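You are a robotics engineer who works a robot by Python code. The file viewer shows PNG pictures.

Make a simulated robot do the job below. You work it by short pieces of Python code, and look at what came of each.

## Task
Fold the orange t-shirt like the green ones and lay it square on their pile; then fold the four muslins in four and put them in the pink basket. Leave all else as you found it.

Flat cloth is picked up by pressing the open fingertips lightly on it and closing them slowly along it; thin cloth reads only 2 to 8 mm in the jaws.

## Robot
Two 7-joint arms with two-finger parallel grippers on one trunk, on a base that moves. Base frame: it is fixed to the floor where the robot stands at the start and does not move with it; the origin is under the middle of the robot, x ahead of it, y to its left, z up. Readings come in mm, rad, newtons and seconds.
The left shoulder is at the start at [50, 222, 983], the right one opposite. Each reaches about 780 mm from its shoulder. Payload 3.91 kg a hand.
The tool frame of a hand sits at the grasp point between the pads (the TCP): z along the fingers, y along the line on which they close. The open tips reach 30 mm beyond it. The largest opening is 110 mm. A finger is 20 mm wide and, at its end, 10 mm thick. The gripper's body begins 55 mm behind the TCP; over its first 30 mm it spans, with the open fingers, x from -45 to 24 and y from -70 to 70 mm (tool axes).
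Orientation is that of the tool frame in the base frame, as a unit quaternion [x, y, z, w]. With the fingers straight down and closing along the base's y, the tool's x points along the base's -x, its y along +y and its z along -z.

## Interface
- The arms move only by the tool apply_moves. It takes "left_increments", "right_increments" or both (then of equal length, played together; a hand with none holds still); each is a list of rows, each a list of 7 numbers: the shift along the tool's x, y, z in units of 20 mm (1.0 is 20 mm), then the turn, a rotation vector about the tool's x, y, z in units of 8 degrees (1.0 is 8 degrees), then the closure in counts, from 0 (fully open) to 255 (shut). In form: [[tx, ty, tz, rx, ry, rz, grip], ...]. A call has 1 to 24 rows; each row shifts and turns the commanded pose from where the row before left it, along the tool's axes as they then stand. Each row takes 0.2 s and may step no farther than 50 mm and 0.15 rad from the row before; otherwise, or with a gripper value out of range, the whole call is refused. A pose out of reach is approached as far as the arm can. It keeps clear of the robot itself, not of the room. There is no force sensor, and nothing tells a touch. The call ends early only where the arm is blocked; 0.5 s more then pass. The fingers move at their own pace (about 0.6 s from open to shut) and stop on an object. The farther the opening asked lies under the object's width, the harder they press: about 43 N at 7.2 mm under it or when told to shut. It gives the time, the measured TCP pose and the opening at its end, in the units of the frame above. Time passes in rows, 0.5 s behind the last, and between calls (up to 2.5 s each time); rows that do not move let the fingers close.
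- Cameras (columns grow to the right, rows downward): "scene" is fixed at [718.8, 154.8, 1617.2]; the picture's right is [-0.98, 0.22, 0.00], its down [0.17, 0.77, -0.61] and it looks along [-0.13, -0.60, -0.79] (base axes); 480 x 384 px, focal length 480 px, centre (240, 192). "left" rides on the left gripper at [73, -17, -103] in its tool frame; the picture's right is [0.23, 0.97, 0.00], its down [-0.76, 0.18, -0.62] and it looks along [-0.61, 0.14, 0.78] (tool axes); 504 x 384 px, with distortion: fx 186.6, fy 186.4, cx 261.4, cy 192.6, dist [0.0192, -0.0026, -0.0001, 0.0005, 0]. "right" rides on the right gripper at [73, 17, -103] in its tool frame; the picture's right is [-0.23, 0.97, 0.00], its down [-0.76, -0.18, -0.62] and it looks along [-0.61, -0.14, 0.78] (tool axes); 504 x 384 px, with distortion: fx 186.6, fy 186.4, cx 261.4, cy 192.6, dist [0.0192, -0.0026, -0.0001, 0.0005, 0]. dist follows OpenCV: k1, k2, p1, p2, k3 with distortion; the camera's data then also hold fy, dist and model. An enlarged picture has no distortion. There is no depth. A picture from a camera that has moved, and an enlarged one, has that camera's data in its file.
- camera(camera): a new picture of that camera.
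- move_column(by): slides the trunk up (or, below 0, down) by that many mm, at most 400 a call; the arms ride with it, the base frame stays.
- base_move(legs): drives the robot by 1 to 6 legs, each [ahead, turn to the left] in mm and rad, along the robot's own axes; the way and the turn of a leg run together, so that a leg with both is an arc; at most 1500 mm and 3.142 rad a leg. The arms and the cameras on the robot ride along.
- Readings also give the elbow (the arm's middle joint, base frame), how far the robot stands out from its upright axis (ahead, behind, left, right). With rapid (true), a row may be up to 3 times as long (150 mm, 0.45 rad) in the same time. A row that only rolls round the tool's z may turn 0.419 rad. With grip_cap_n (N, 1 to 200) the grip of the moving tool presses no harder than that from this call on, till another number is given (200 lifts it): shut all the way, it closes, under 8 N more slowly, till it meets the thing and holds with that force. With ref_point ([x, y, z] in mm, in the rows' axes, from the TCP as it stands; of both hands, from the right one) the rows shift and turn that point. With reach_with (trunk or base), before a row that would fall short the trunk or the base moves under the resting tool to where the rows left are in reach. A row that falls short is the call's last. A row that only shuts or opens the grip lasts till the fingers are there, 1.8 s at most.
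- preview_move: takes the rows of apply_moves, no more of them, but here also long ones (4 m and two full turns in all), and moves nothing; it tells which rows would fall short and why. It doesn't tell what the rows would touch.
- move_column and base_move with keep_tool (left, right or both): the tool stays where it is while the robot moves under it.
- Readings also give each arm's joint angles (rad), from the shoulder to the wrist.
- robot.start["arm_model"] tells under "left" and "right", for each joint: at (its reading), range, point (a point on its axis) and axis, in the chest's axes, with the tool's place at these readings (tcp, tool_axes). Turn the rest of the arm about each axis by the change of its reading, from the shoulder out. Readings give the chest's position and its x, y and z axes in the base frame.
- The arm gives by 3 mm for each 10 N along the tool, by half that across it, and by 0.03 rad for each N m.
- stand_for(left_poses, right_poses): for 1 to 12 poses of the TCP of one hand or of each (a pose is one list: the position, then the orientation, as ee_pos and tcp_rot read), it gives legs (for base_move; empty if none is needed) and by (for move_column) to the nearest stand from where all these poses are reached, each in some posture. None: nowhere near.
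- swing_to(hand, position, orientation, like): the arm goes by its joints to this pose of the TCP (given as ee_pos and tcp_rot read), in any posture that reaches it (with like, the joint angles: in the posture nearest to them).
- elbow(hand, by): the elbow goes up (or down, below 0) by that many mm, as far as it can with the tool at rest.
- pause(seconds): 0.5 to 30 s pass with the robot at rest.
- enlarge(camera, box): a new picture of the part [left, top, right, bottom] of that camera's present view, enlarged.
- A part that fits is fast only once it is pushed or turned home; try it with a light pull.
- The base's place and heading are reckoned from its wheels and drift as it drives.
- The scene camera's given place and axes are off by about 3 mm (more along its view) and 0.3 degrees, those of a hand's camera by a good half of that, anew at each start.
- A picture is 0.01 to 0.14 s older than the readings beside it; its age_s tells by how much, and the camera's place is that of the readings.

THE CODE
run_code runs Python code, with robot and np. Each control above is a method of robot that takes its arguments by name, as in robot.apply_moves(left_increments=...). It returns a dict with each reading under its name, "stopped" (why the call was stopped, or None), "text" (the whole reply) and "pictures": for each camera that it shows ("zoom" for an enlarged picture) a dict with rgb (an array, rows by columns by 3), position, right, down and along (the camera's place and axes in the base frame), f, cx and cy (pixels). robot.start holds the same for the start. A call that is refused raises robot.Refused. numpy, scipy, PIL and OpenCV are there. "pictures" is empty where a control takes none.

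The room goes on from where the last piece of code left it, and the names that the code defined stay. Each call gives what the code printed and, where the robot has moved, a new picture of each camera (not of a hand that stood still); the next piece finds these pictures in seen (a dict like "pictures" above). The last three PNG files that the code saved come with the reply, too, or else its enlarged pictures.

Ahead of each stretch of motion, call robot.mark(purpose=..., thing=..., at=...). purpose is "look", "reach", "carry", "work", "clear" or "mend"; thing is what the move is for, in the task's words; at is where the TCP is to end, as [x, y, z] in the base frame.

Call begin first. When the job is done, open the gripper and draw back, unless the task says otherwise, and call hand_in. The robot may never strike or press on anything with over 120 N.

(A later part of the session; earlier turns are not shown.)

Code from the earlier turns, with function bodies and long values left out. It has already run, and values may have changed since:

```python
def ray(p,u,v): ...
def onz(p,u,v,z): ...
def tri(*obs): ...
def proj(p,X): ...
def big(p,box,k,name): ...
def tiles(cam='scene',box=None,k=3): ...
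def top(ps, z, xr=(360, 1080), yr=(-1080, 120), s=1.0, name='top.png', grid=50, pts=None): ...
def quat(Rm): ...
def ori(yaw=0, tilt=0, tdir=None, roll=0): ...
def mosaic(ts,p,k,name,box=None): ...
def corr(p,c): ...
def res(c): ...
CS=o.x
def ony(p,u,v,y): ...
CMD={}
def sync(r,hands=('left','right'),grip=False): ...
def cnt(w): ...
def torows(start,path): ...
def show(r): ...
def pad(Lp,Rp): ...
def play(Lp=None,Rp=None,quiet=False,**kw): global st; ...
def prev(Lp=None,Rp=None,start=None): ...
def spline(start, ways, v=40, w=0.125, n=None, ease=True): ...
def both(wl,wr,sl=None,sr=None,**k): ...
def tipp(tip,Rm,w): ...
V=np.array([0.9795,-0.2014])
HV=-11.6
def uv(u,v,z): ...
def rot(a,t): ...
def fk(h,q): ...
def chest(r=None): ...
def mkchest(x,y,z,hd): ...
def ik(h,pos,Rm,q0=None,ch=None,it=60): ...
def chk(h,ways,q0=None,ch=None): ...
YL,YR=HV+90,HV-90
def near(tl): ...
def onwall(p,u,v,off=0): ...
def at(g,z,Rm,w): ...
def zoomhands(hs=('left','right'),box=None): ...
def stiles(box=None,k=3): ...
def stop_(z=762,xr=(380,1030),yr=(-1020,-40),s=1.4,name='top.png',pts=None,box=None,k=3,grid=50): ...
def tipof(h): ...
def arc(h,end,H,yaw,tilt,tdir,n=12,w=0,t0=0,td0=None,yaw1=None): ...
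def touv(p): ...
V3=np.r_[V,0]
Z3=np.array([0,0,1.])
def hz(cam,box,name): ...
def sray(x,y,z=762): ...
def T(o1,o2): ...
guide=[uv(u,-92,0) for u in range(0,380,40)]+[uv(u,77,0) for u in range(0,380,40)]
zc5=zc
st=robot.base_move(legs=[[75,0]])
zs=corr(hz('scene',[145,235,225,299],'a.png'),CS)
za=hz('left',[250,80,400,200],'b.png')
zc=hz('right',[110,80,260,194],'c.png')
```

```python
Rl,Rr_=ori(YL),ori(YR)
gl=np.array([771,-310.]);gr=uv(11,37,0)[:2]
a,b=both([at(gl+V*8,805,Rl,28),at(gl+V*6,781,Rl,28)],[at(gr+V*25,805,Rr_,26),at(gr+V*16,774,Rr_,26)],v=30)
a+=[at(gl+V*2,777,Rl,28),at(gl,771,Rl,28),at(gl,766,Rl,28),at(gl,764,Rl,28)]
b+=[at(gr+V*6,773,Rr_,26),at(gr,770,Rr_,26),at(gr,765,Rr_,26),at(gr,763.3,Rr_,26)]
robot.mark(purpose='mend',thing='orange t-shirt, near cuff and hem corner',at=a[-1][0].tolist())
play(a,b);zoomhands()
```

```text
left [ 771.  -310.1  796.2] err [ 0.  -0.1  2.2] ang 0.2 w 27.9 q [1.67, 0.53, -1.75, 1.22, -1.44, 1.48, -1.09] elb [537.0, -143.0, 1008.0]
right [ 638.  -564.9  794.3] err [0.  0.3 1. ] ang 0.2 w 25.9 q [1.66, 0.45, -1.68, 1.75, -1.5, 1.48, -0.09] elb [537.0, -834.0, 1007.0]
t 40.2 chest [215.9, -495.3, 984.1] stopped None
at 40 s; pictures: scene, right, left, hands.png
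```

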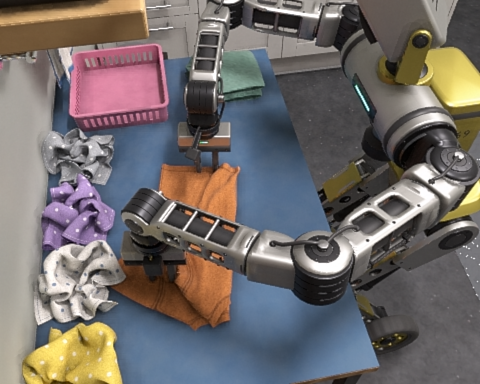

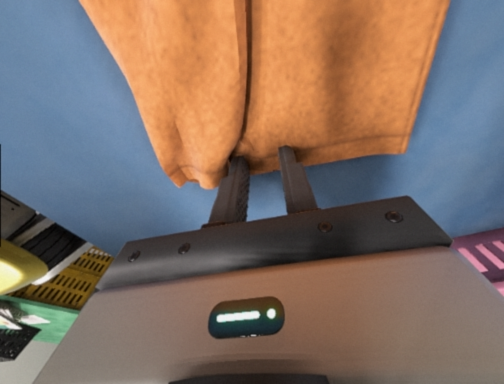

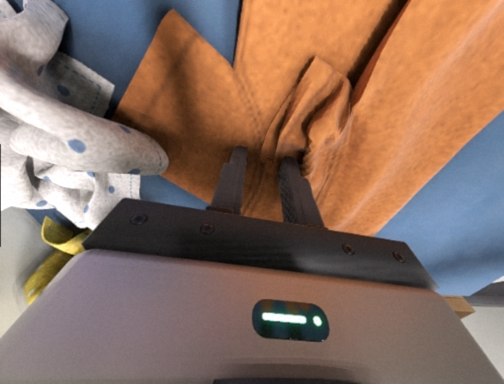

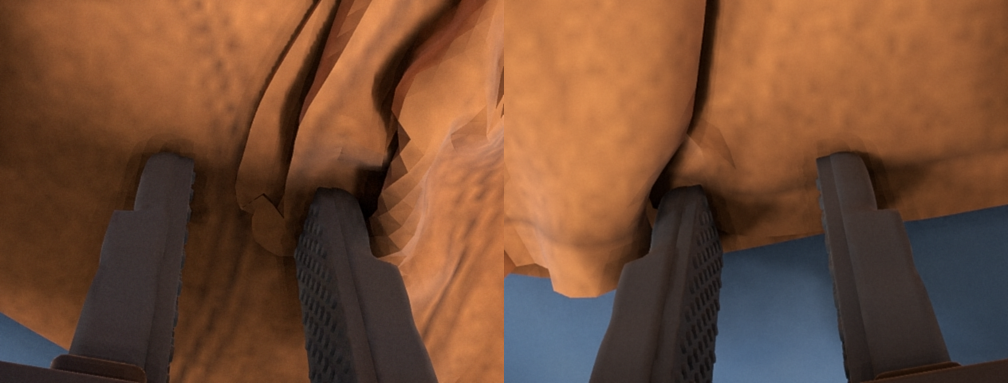

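```python
def closing(h,dirv,w0,z=None,frac=1.0,step=5):
    # shut the jaws slowly; the hand shifts along dirv so that one finger stays where it is
    p,Rm,_=CMD[h];p=p.copy()
    if z is not None: p[2]+=z
    ws=list(np.arange(w0-step,2.9,-step))+[0,0]
    return [(p+np.r_[dirv,0][:3]*frac*(w0-max(w,2))/2,Rm,float(w)) for w in ws]
play(closing('left',-V,28,0.8),closing('right',-V,26,0.2));zoomhands()
```

```text
left [ 759.1 -308.   796.1] err [ 0.8 -0.6  1.3] ang 0.0 w 0.7 q [1.68, 0.58, -1.75, 1.3, -1.45, 1.48, -1.05] elb [531.0, -132.0, 1009.0]
right [ 626.7 -562.8  794.1] err [ 0.5 -0.   0.6] ang 0.3 w 2.0 q [1.66, 0.46, -1.68, 1.8, -1.51, 1.48, -0.05] elb [536.0, -836.0, 1007.0]
t 43.1 chest [216.2, -495.3, 984.0] stopped None
at 43 s; pictures: scene, right, left, hands.png
```

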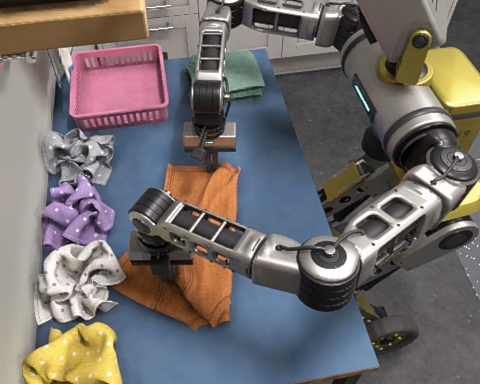

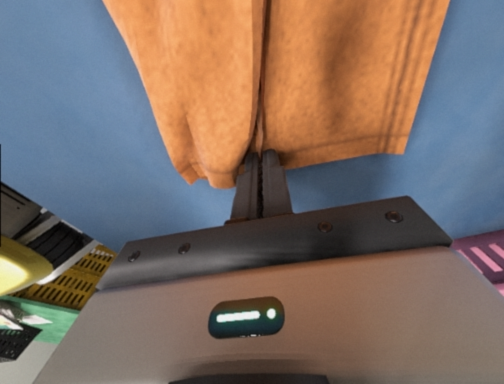

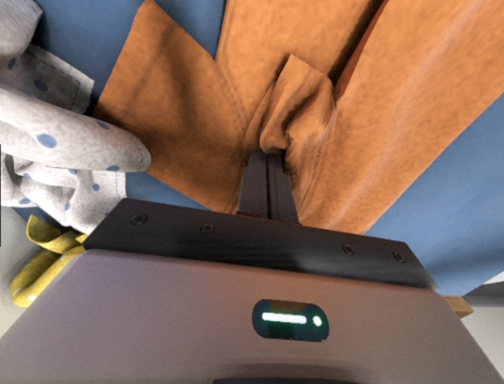

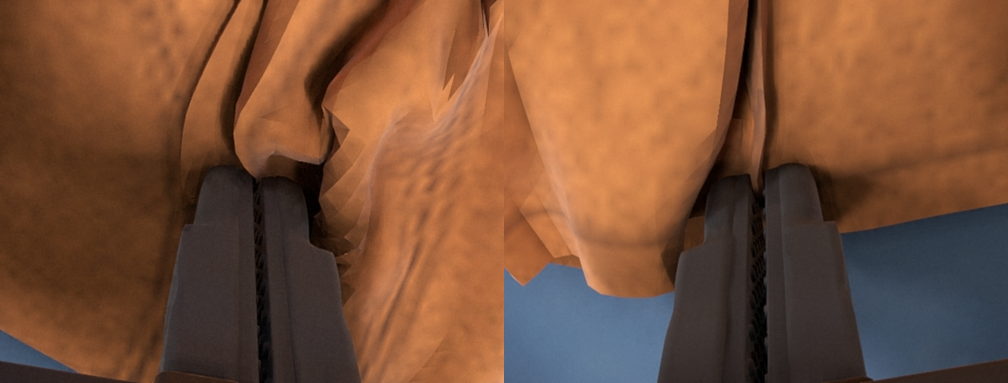

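```python
tl,tr=tipof('left'),tipof('right')
a,b=both([tipp(tl+Z3*40-V3*15,ori(YL,8,HV+180),0)],[tipp(tr+Z3*25-V3*5,ori(YR,5,HV+180),0)],v=14)
play(a,b);zoomhands(box=[150,60,380,235])
zs=corr(hz('scene',[140,140,260,236],'a.png'),CS)
```

```text
left [ 748.1 -305.5  835.1] err [ 0.4 -0.3  0.6] ang 0.2 w 0.7 q [1.74, 0.52, -1.73, 1.19, -1.35, 1.68, -1.1] elb [537.0, -147.0, 1025.0]
right [ 624.4 -562.8  818.6] err [ 0.5 -0.5  0.2] ang 0.3 w 2.1 q [1.68, 0.45, -1.63, 1.74, -1.39, 1.55, -0.1] elb [536.0, -835.0, 1014.0]
t 44.3 chest [216.4, -495.2, 983.9] stopped None
at 44 s; pictures: scene, right, left, hands.png, a.png
```

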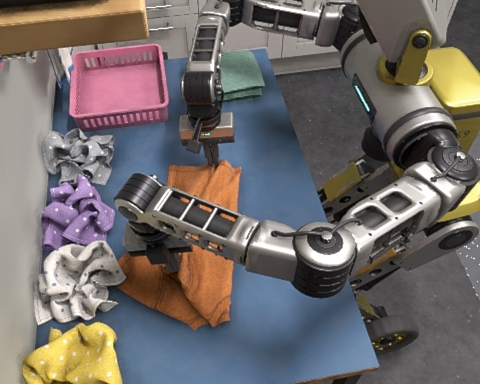

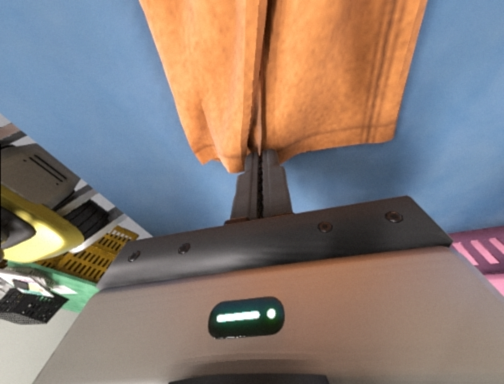

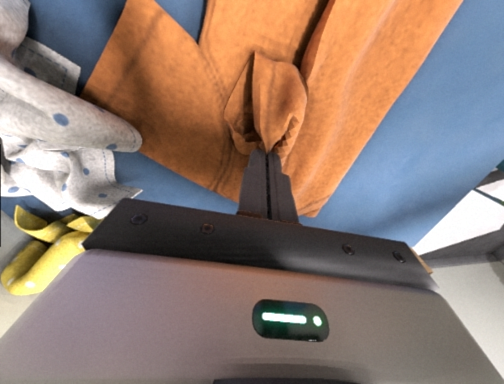

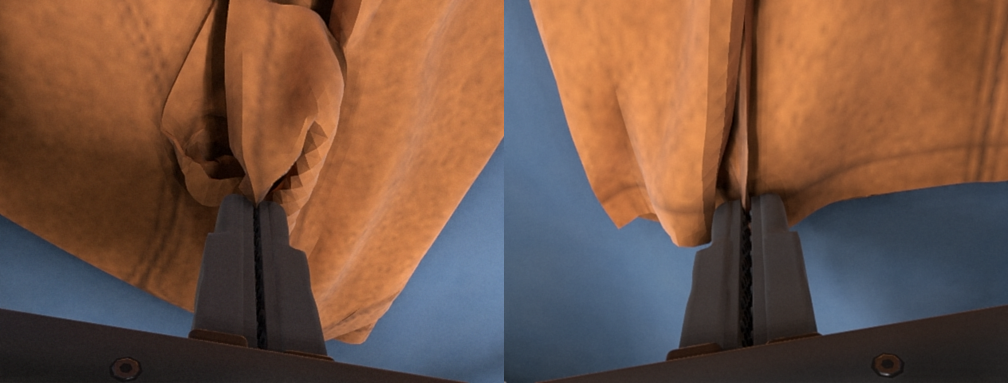

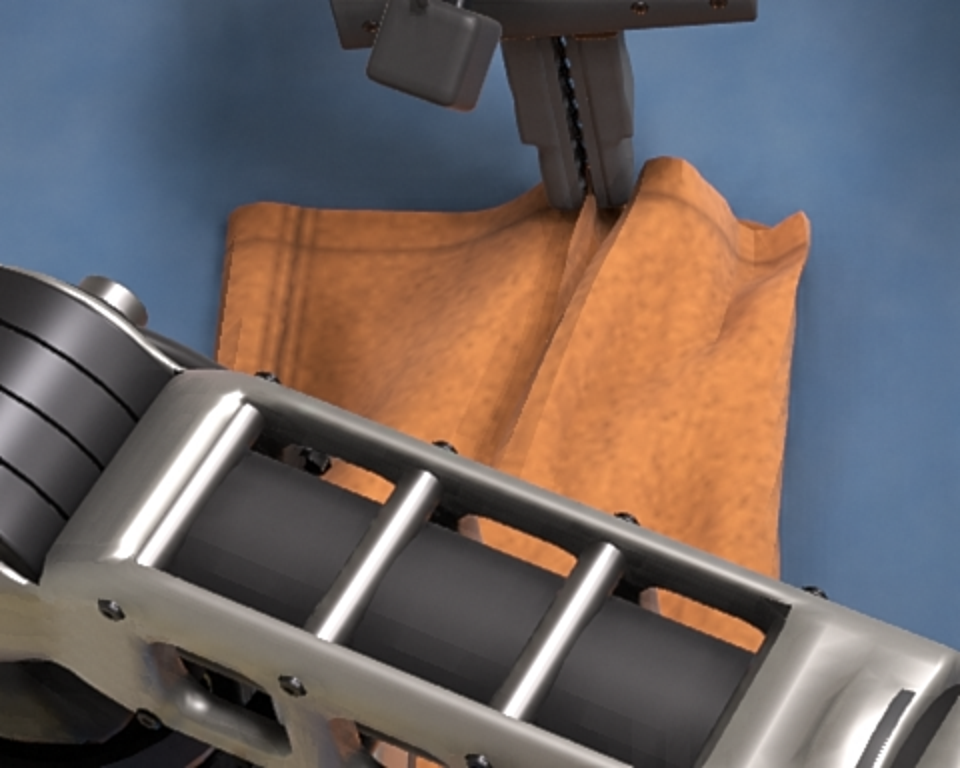

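```python
Rr_=ori(YR)
b=spline(CMD['right'],[tipp(uv(11,34,772),Rr_,0),tipp(uv(11,42,765),Rr_,0)],v=14)
b+=[tipp(uv(11,45,765),Rr_,8),tipp(uv(11,49,765),Rr_,16),tipp(uv(11,52,769),Rr_,24)]
b+=spline(b[-1],[tipp(uv(11,50,800),Rr_,30),tipp(uv(11,35,812),Rr_,30)],v=25)
robot.mark(purpose='mend',thing='orange t-shirt, near hem corner',at=b[-1][0].tolist())
play(None,b)
zc=hz('right',[130,70,330,222],'c.png');zs=corr(hz('scene',[150,140,260,228],'a.png'),CS)
```

```text
left [ 748.2 -305.3  834.7] err [ 0.5 -0.1  0.2] ang 0.1 w 0.7 q [1.74, 0.52, -1.73, 1.19, -1.35, 1.68, -1.1] elb [537.0, -147.0, 1025.0]
right [ 636.4 -564.9  842.1] err [ 0.4 -0.1  0.1] ang 0.2 w 30.1 q [1.75, 0.45, -1.64, 1.75, -1.41, 1.56, -0.1] elb [533.0, -834.0, 1033.0]
t 47.2 chest [216.4, -495.3, 983.8] stopped None
at 47 s; pictures: scene, right, c.png, a.png
```

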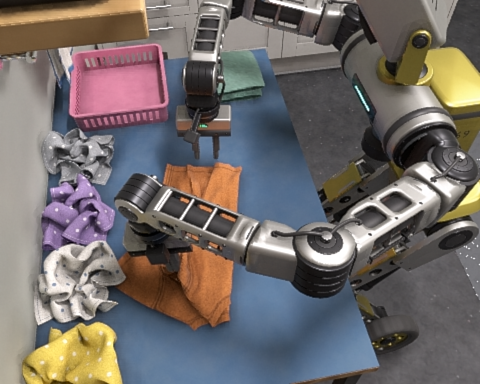

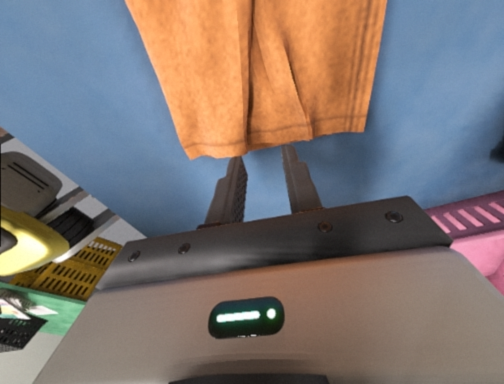

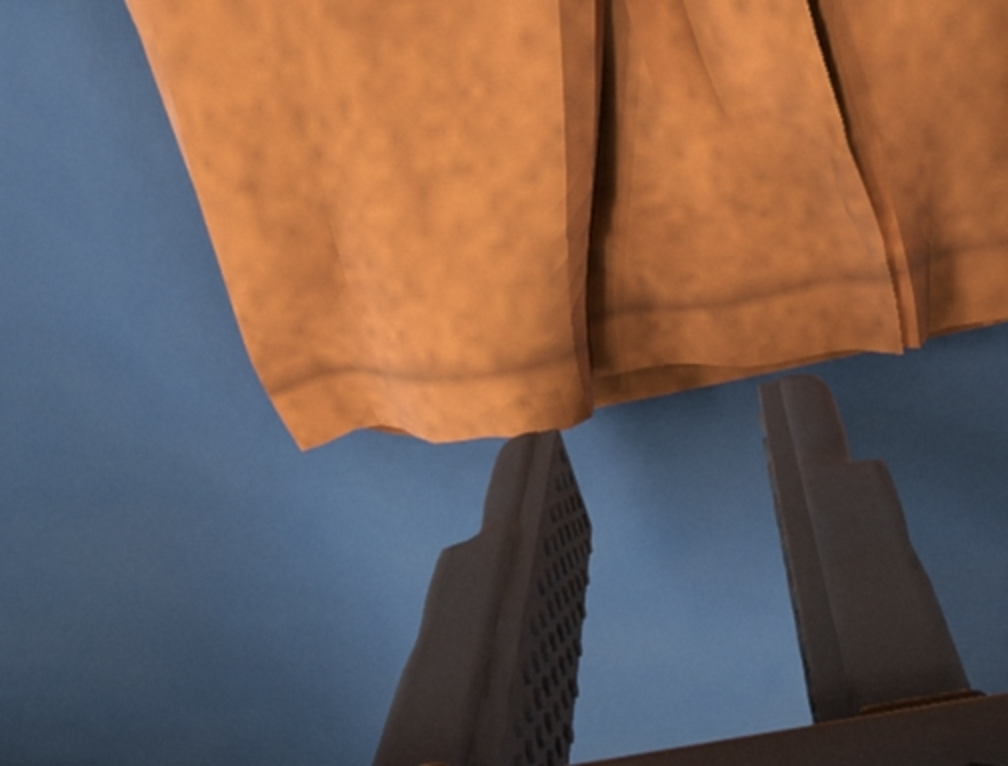

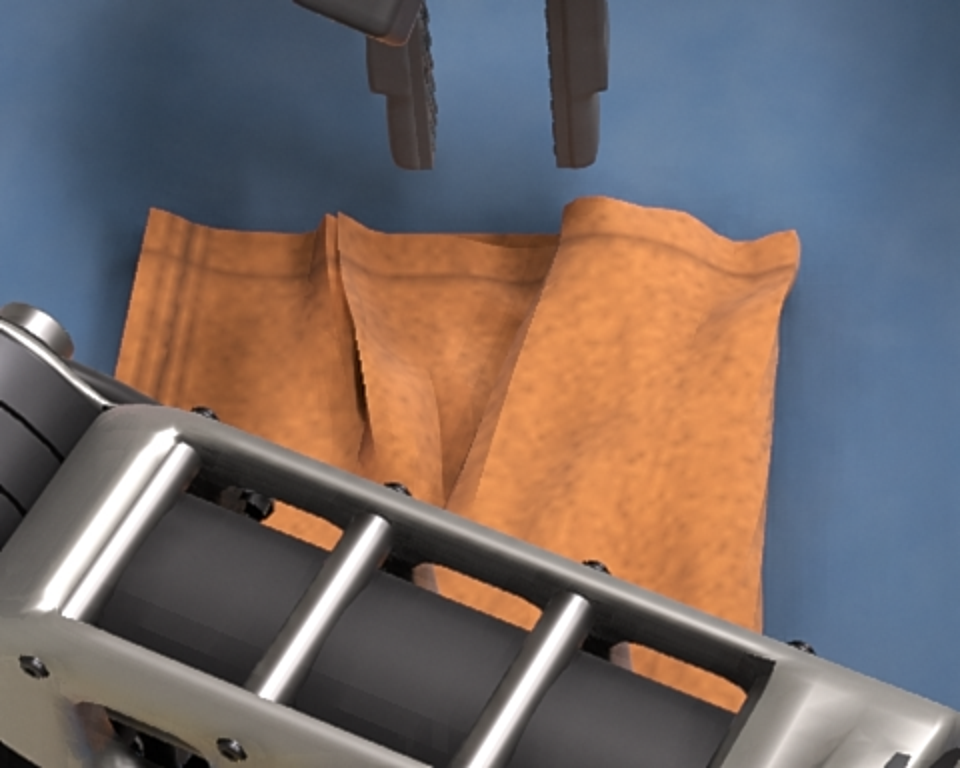

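```python
p,e=tri((zs,566/2,208/2),(zc,590/2,416/2));print(p,e,touv(p))
vr=touv(p)[1]
g=uv(12,vr-5,0)[:2]
b=spline(CMD['right'],[at(g,785,Rr_,24),at(g,767.5,Rr_,24)],v=15)
CMD_save=CMD['right'];CMD['right']=b[-1];c=closing('right',-V,24,0,frac=0);CMD['right']=CMD_save
play(None,b+c);zoomhands(('right',))
```

```text
[ 616.8 -572.4  768.1] [0.8, 0.8] (np.float64(-0.35496668043601176), np.float64(17.749408942506957))
left [ 748.2 -305.3  834.7] err [ 0.5 -0.1  0.2] ang 0.1 w 0.7 q [1.74, 0.52, -1.73, 1.19, -1.35, 1.68, -1.1] elb [536.0, -147.0, 1025.0]
right [ 615.3 -559.7  798.2] err [ 0.9 -0.4  0.7] ang 0.2 w 3.0 q [1.68, 0.46, -1.69, 1.84, -1.49, 1.48, -0.01] elb [536.0, -835.0, 1012.0]
t 59.6 chest [216.3, -495.3, 983.8] stopped None
at 60 s; pictures: scene, right, hands.png
```

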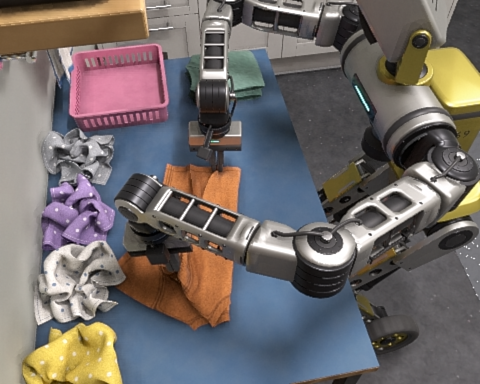

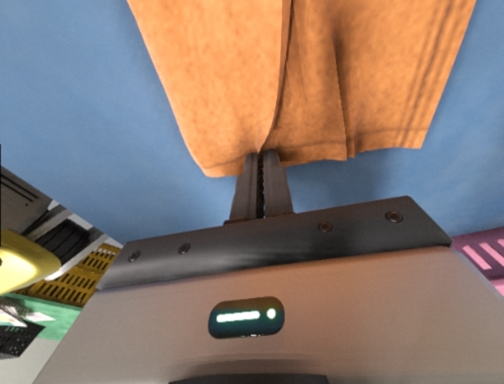

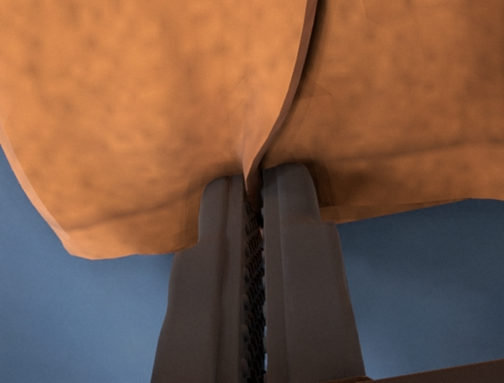

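```python
pl=arc('left',uv(292,-205,835),75,YL,20,HV+180,n=14);pr=arc('right',uv(12,-135,778),55,YR,0,HV+180,n=14)
t=prev(pl,pr);print(t)
if 'short' not in t:
    robot.mark(purpose='mend',thing='orange t-shirt, open the near flap again',at=pl[-1][0].tolist())
    play(pl,pr)
    _=stop_(z=763,xr=(380,920),yr=(-680,-100),s=2,pts=guide,name='a.png');zoomhands(box=[150,60,380,235])
```

```text
every row is in reach
left [ 467.8 -243.6  863.2] err [ 0.2 -0.3  0. ] ang 0.3 w 0.7 q [2.0, 1.21, -1.8, 2.33, -1.06, 1.8, -0.61] elb [389.0, -5.0, 1031.0]
right [ 469.2 -529.8  808. ] err [-0.5 -0.2  0. ] ang 0.2 w 2.8 q [1.75, 0.35, -1.66, 2.28, -1.46, 1.44, 0.53] elb [544.0, -806.0, 1033.0]
t 62.9 chest [216.3, -495.3, 983.8] stopped None
at 63 s; pictures: scene, right, left, a.png, hands.png
```

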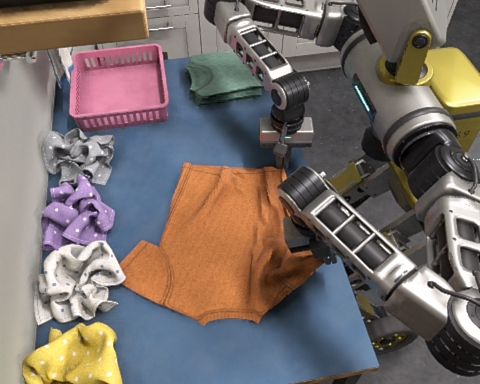

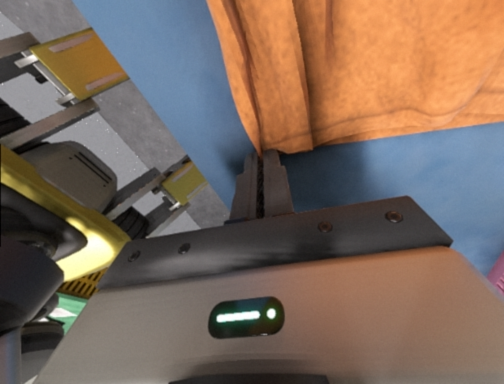

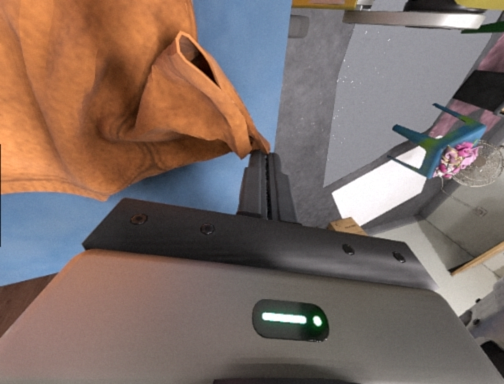

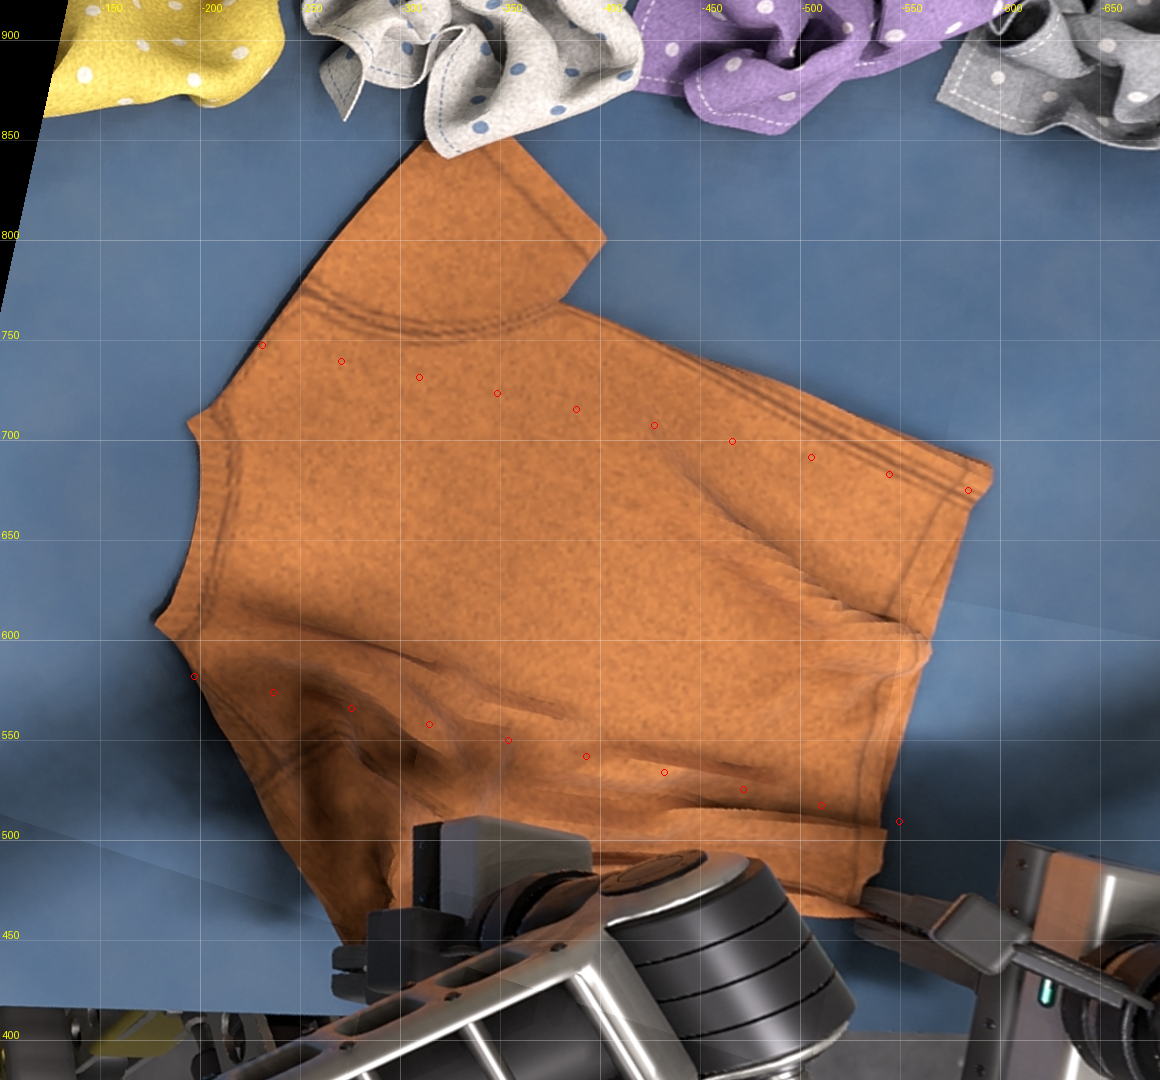

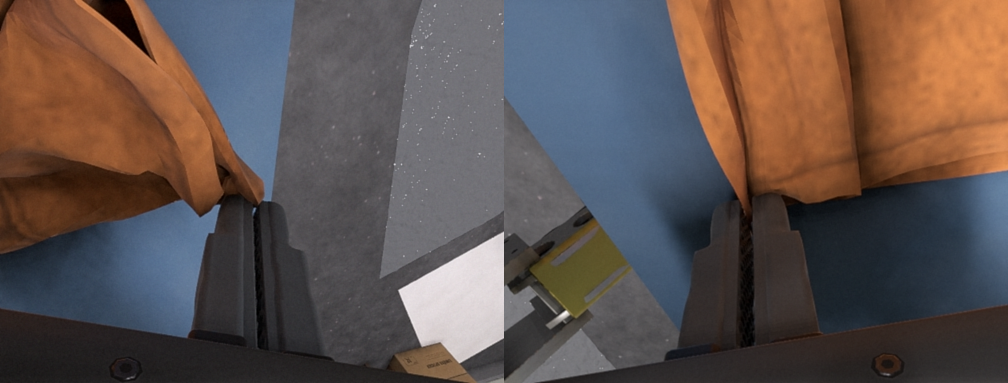

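```python
zc=hz('right',[215,90,335,181],'c.png');zs=corr(hz('scene',[175,145,305,249],'a.png'),CS);za=hz('left',[110,10,330,178],'b.png')
```

```text
at 63 s; pictures: c.png, a.png, b.png
```

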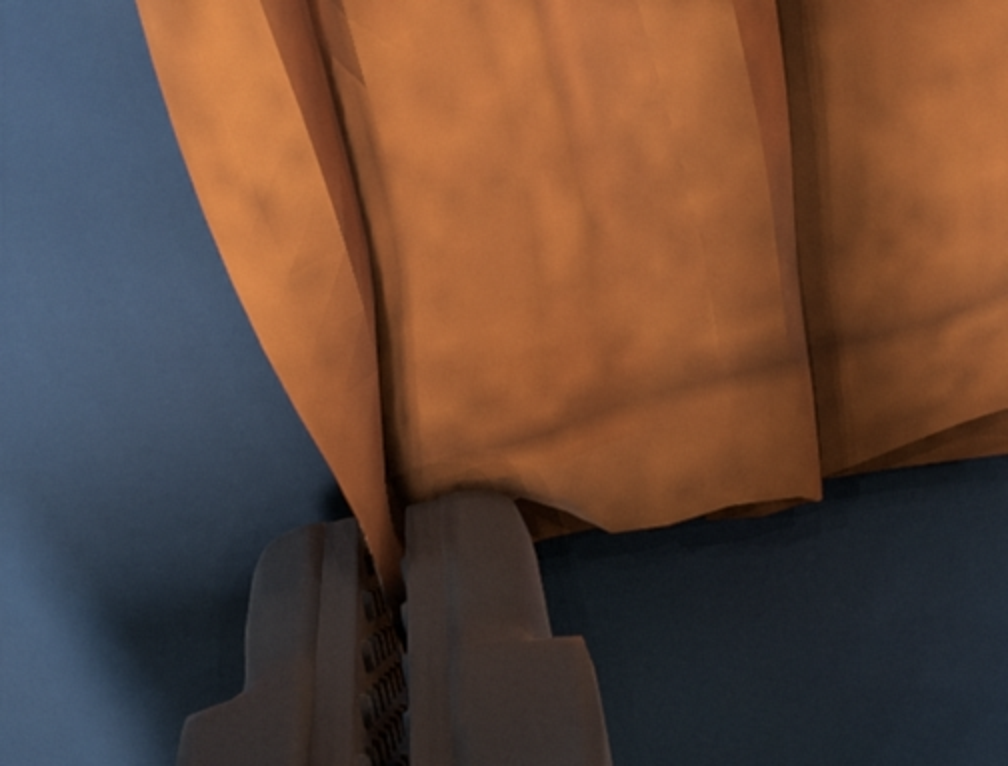

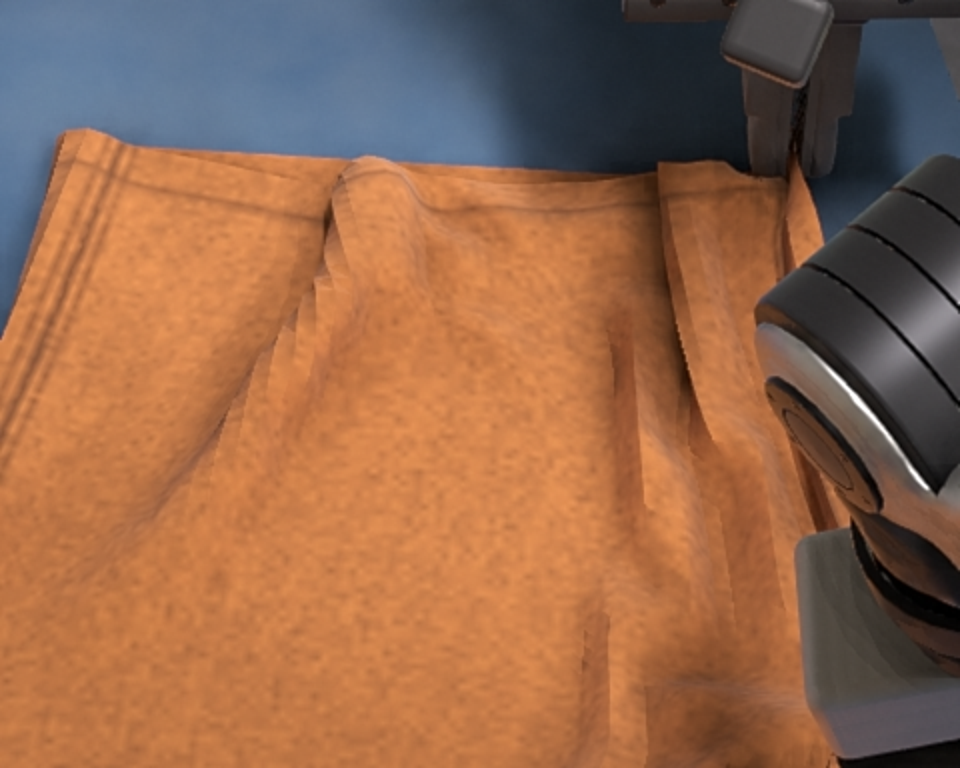

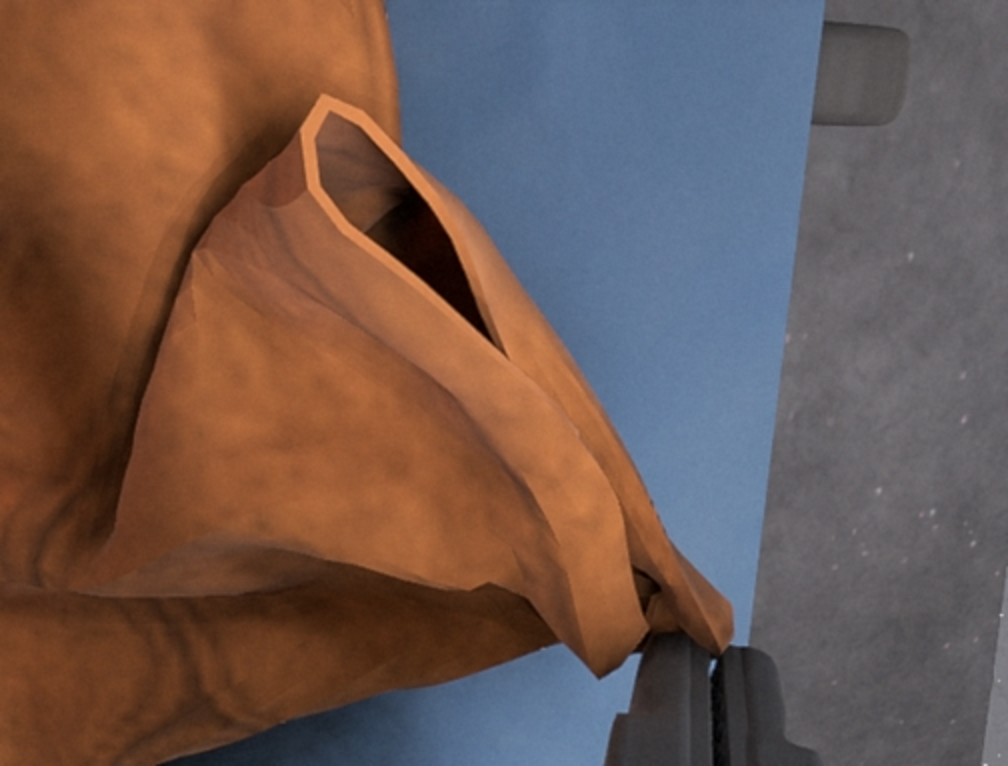

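```python
print('far seam',onz(zs,118/2,165/2,765),onz(zs,70/2,135/2,770),'near seam',onz(zc,400/2,400/2,772))
Rt=ori(YL,15,HV+180);Rl=ori(YL)
a=spline(CMD['left'],[tipp(uv(292,-232,800),Rt,0),tipp(uv(292,-250,769),Rt,0)],v=22)
a+=[tipp(uv(292,-252,770),Rt,10),tipp(uv(292,-254,776),Rt,20)]
pin=np.array([655,-566.])
a+=spline(a[-1],[tipp(uv(290,-235,830),Rt,20),tipp(uv(230,-50,860),Rl,10),tipp(uv(70,55,840),Rl,0),at(pin,800,Rl,0)],v=45)
t=prev(a);print(len(a),t)
if 'short' not in t:
    robot.mark(purpose='mend',thing='orange t-shirt, spread the hem flat',at=a[-1][0].tolist())
    play(a)
    TLx=tiles('left',box=[60,0,504,250],k=3)
    _=top(TLx,765,xr=(400,780),yr=(-650,-400),s=2.6,name='b.png',pts=[pin])
    _=stop_(z=763,xr=(380,920),yr=(-680,-100),s=2,name='a.png')
```

```text
far seam [ 672.  -576.7  765. ] [ 685.2 -587.9  770. ] near seam [ 477.7 -514.3  772. ]
21 left hand would fall short: row 4, 5 (row 4: joint 4 at its end (1 is at the shoulder); short by 21.0 mm and 0.0 rad; another posture of the arm reaches the last pose; with reach_with the robot looks for a place from which the rows are in reach)
at 63 s; pictures: scene
```

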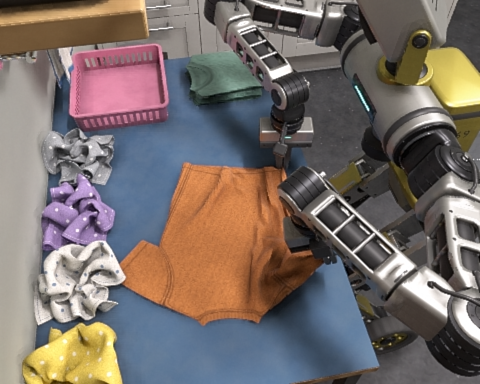

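```python
YR2=-14-90;V2=np.array([np.cos(np.radians(-14)),np.sin(np.radians(-14))]);U2=np.array([-V2[1],V2[0]])
Rr_=ori(YR2);tr=tipof('right')
b=[tipp(tr-Z3*4-V3*3,CMD['right'][1],0),tipp(tr-Z3*7-V3*6,CMD['right'][1],0),tipp(tr-Z3*6-V3*8,CMD['right'][1],10),tipp(tr+Z3*3-V3*8,CMD['right'][1],18)]
g=np.array([508,-524.]);Rt=ori(YR2,3,166)
b+=spline(b[-1],[tipp(tr+Z3*24+V3*5,Rr_,26),at(g,795,Rt,28)],v=20)
robot.mark(purpose='mend',thing='orange t-shirt, spread the hem flat',at=b[-1][0].tolist())
play(None,b)
zc=hz('right',[150,60,350,212],'c.png')
_=top(tiles('right',box=[100,0,504,200],k=3),768,xr=(400,720),yr=(-620,-400),s=3,name='b.png',pts=[g-V2*19,g+V2*19])
```

```text
left [ 467.8 -243.6  863.3] err [ 0.2 -0.3  0.1] ang 0.3 w 0.7 q [2.0, 1.21, -1.8, 2.33, -1.06, 1.8, -0.61] elb [389.0, -5.0, 1031.0]
right [ 510.  -524.9  824.9] err [ 0.5 -0.5 -0.1] ang 0.3 w 27.7 q [1.74, 0.38, -1.62, 2.12, -1.37, 1.49, 0.38] elb [541.0, -814.0, 1031.0]
t 65.4 chest [216.4, -495.3, 983.8] stopped None
at 65 s; pictures: scene, right, c.png, b.png
```

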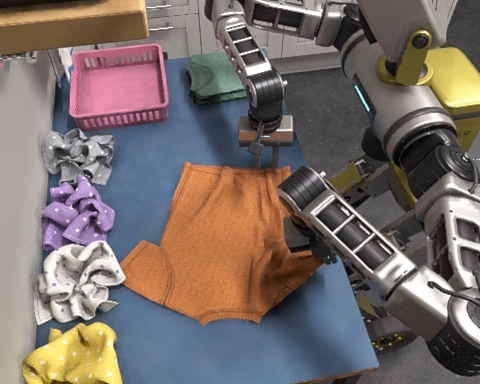

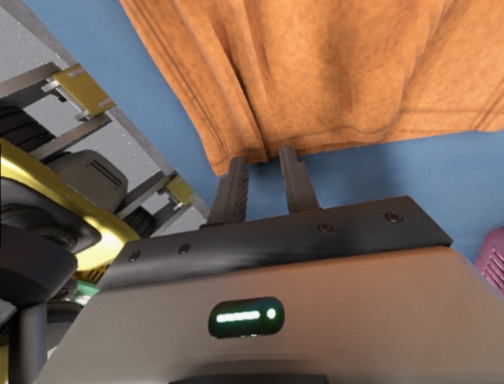

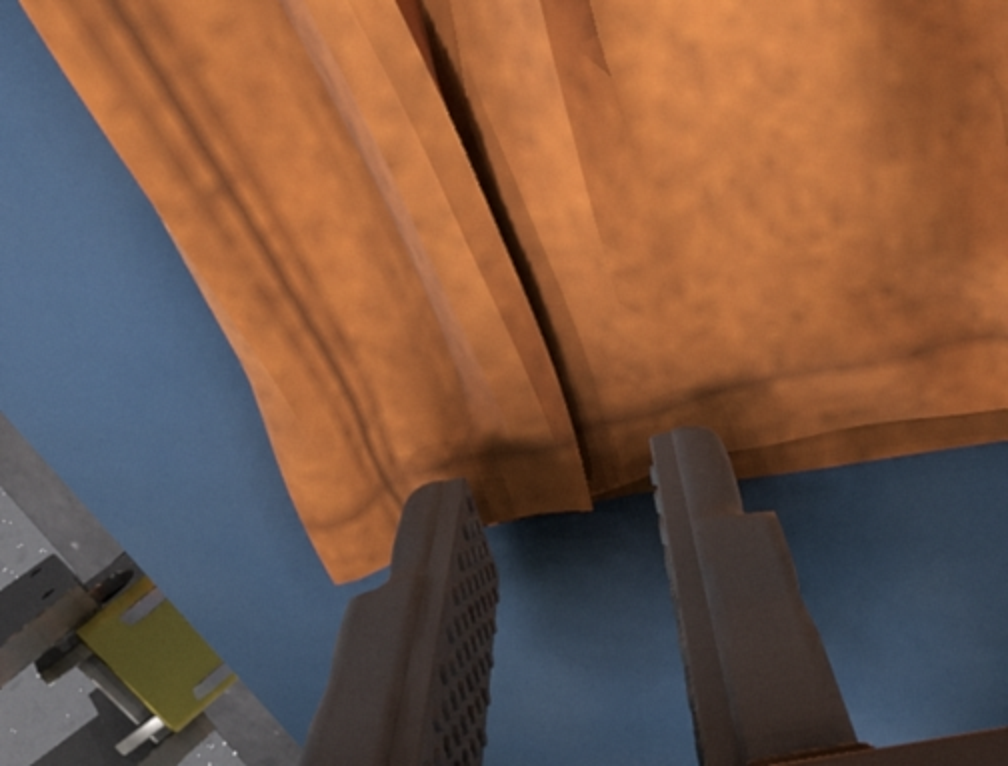

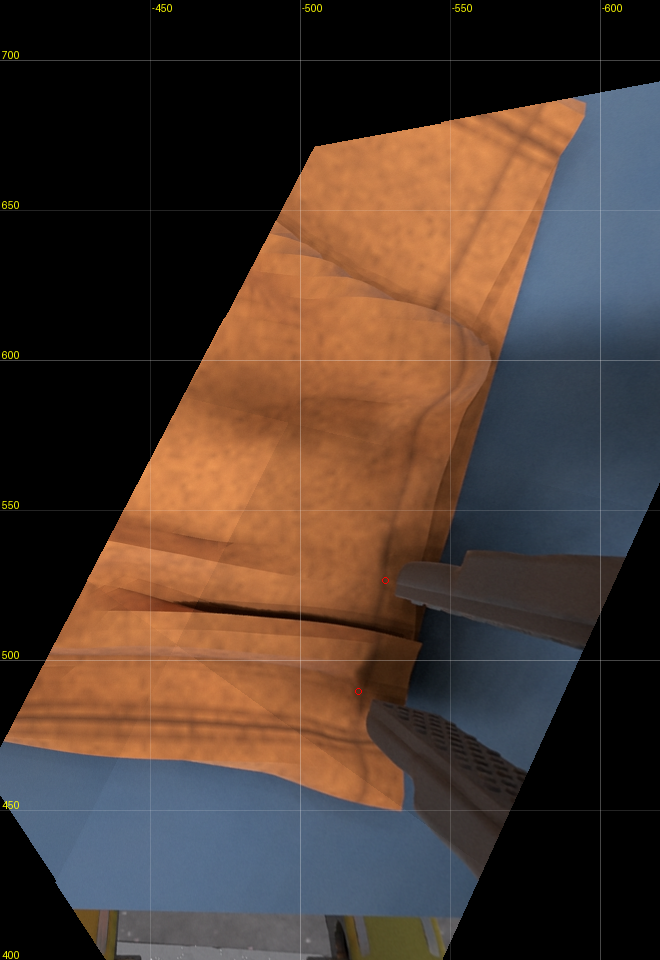

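```python
Rr_=ori(YR2);V23=np.r_[V2,0];U23=np.r_[U2,0]
fo=np.array([483,-512.])  # outer finger's middle
def spreadpose(w,z,fi): return at(fi-V2*(w/2+5),z,Rr_,w)
w0=36;fi=fo+V2*(w0+10)
b=[spreadpose(w0,z,fi) for z in (786,774,766,762,761.3)]
b+=[spreadpose(w,761.3,fi) for w in (41,47,53,59,65,71,77,81)]
g=np.array([440,-513.])
b+=[spreadpose(81,766,fi),spreadpose(76,780,fi),at(g+V2*25,795,Rr_,55),at(g+V2*5,797,Rr_,36)]
t=prev(None,b);print(t)
if 'short' not in t:
    play(None,b)
    zc=hz('right',[150,60,350,212],'c.png')
    _=top(tiles('right',box=[100,0,504,200],k=3),763,xr=(380,720),yr=(-620,-400),s=3,name='b.png')
    zs=corr(hz('scene',[175,145,335,273],'a.png'),CS)
```

```text
every row is in reach
left [ 467.8 -243.6  863.3] err [ 0.2 -0.3  0.1] ang 0.3 w 0.7 q [1.99, 1.21, -1.8, 2.33, -1.06, 1.79, -0.61] elb [389.0, -5.0, 1031.0]
right [ 444.8 -515.5  827.1] err [-0.1 -1.3  0.1] ang 0.3 w 35.8 q [1.78, 0.28, -1.6, 2.31, -1.4, 1.45, 0.68] elb [547.0, -785.0, 1046.0]
t 69.2 chest [216.3, -495.4, 984.6] stopped None
at 69 s; pictures: scene, right, c.png, b.png, a.png
```

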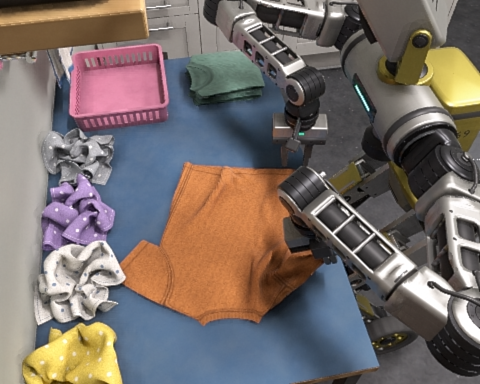

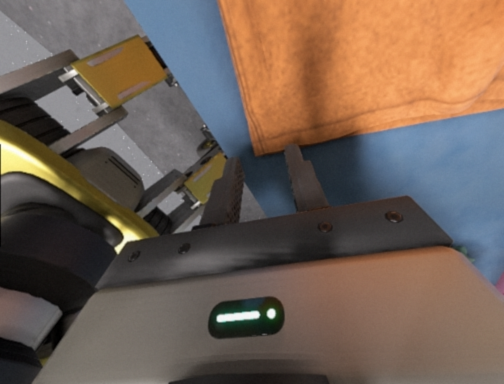

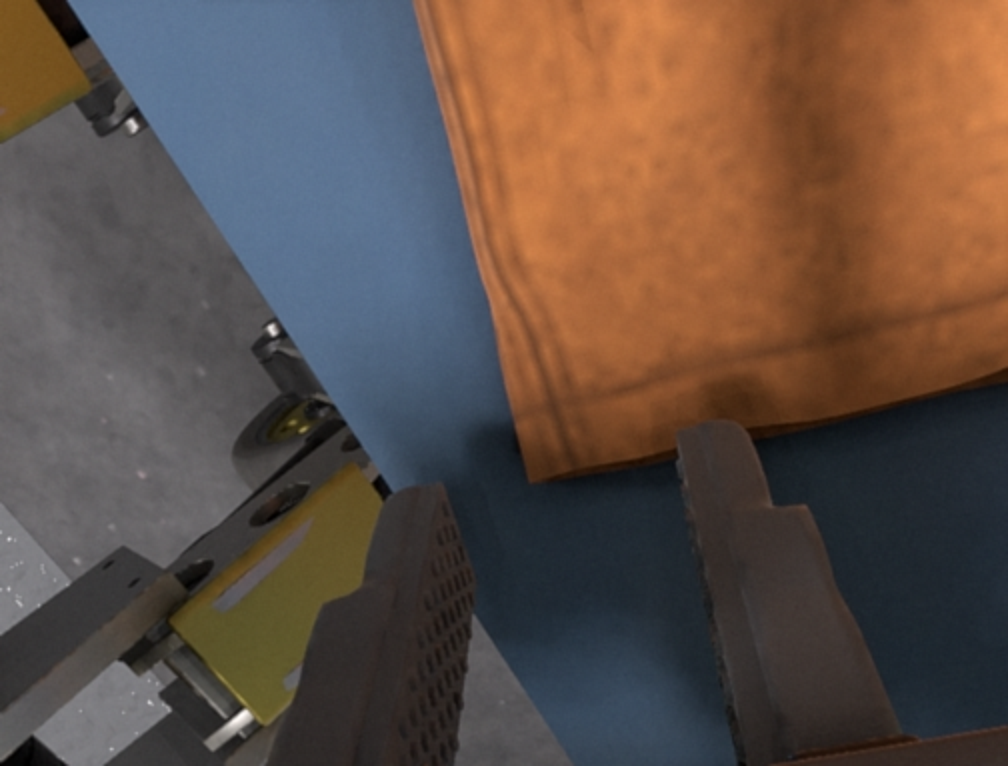

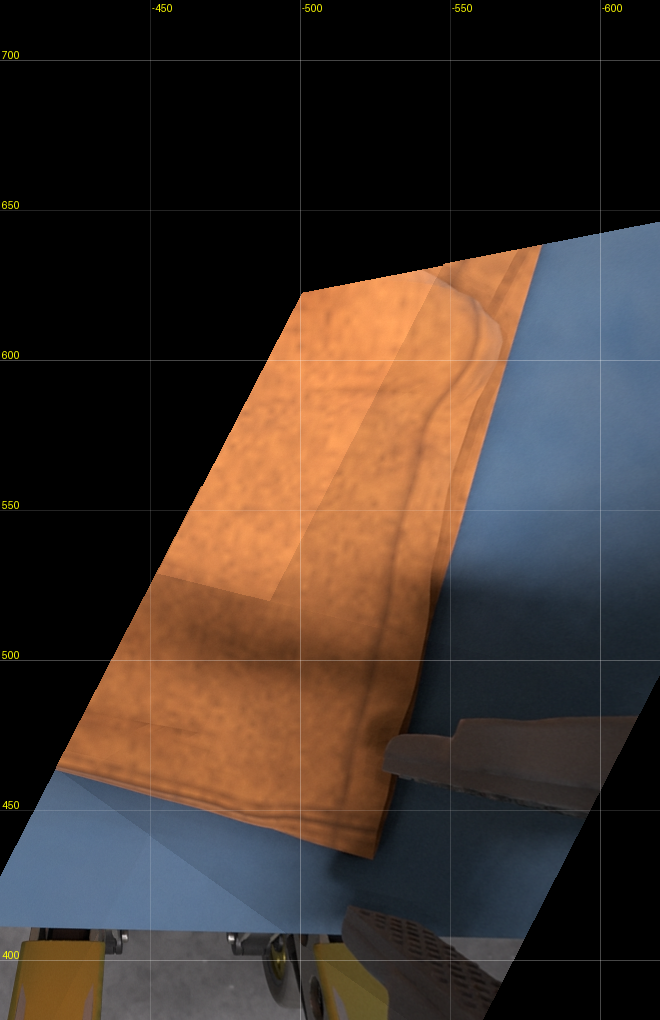

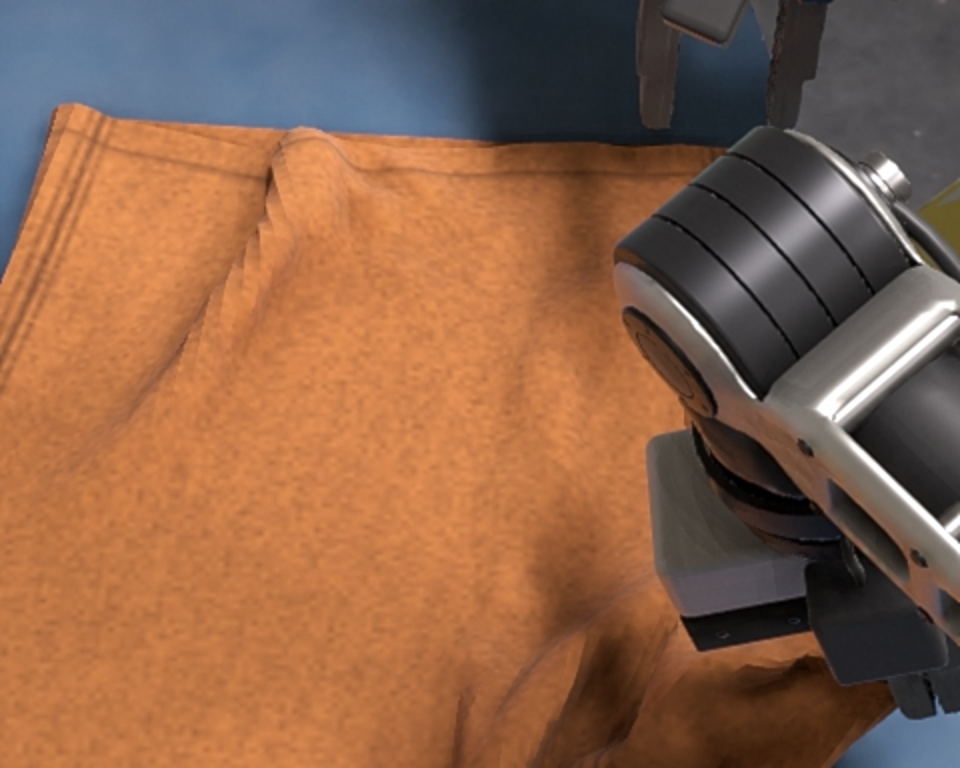

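```python
def edgepinch(edge,inw,yaw,bite=20,gap=6,z=761.0,t0=4,t1=8):
    # edge: point on the cloth's edge; inw: heading (deg) from the edge into the cloth. The inner finger stays, the outer sweeps.
    d=np.array([np.cos(np.radians(inw)),np.sin(np.radians(inw))]);fi=np.array(edge[:2])+d*bite;w0=bite+gap
    def pose(w,zz,t): return at(fi-d*w/2,zz,ori(yaw,t,inw),w if w>2.5 else 0)
    down=[pose(w0,zz,t0) for zz in (z+22,z+11,z+4,z+1,z)]
    ws=list(np.arange(w0-4.5,4,-4.5))+[2,2]
    shut=[pose(w,z,t0+(t1-t0)*(w0-w)/w0) for w in ws]
    return down,shut
d,s_=edgepinch([437.5,-510],-14,YR2,z=760.0)
play(None,d+s_);zoomhands(('right',))
```

```text
left [ 467.4 -243.5  863.4] err [-0.2 -0.2  0.2] ang 0.3 w 0.7 q [1.99, 1.21, -1.8, 2.33, -1.06, 1.79, -0.61] elb [389.0, -5.0, 1031.0]
right [ 450.2 -513.1  791.6] err [-1.8  0.5  1.9] ang 0.6 w 2.3 q [1.77, 0.2, -1.72, 2.34, -1.6, 1.44, 0.79] elb [553.0, -761.0, 1040.0]
t 71.5 chest [215.9, -495.2, 984.6] stopped None
at 72 s; pictures: scene, right, hands.png
```

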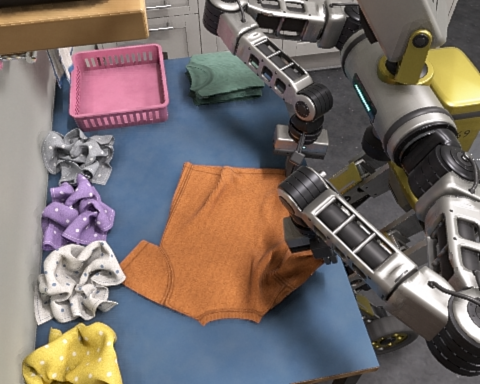

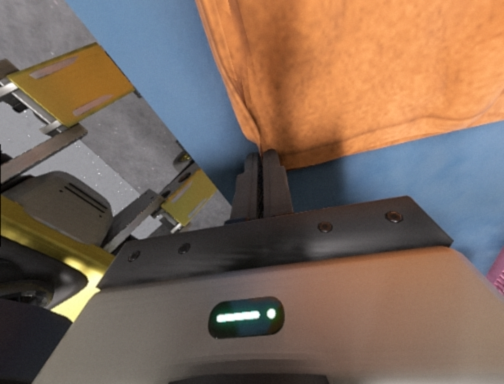

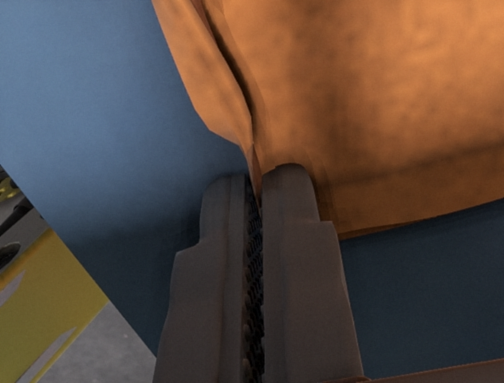

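```python
O=np.array([569,-558.]);HV=-13.5;V=np.array([np.cos(np.radians(HV)),np.sin(np.radians(HV))]);U=np.array([-V[1],V[0]]);V3=np.r_[V,0];U3=np.r_[U,0]
print(touv(tipof('left')),touv(tipof('right')))
pl=arc('left',uv(288,48,776),85,YL,25,145,n=14,yaw1=55);pr=arc('right',uv(touv(tipof('right'))[0],-55,773),22,YR2,35,HV+180,n=14)
guide=[uv(u,-84,0) for u in range(0,380,40)]+[uv(u,84,0) for u in range(0,380,40)]
t=prev(pl,pr);print(t)
if 'short' not in t:
    robot.mark(purpose='work',thing='orange t-shirt, fold the near side in',at=pl[-1][0].tolist())
    play(pl,pr)
    _=stop_(z=765,xr=(380,920),yr=(-680,-100),s=2,pts=guide,name='a.png');zoomhands(box=[130,20,430,248])
```

```text
(np.float64(282.0212430145825), np.float64(-182.36398305915512)) (np.float64(15.809886657567898), np.float64(-120.07274545915872))
every row is in reach
left [ 693.7 -296.6  803.7] err [ 0.4 -0.2  0.5] ang 0.5 w 0.7 q [1.8, 0.45, -2.0, 1.27, -1.2, 1.76, -1.43] elb [542.0, -164.0, 1039.0]
right [ 536.1 -533.9  797.8] err [ 0.2 -0.1  0.2] ang 0.2 w 2.3 q [1.5, 0.43, -1.58, 1.72, -1.03, 1.58, -0.06] elb [539.0, -829.0, 964.0]
t 74.7 chest [216.4, -495.3, 984.2] stopped None
at 75 s; pictures: scene, right, left, a.png, hands.png
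```

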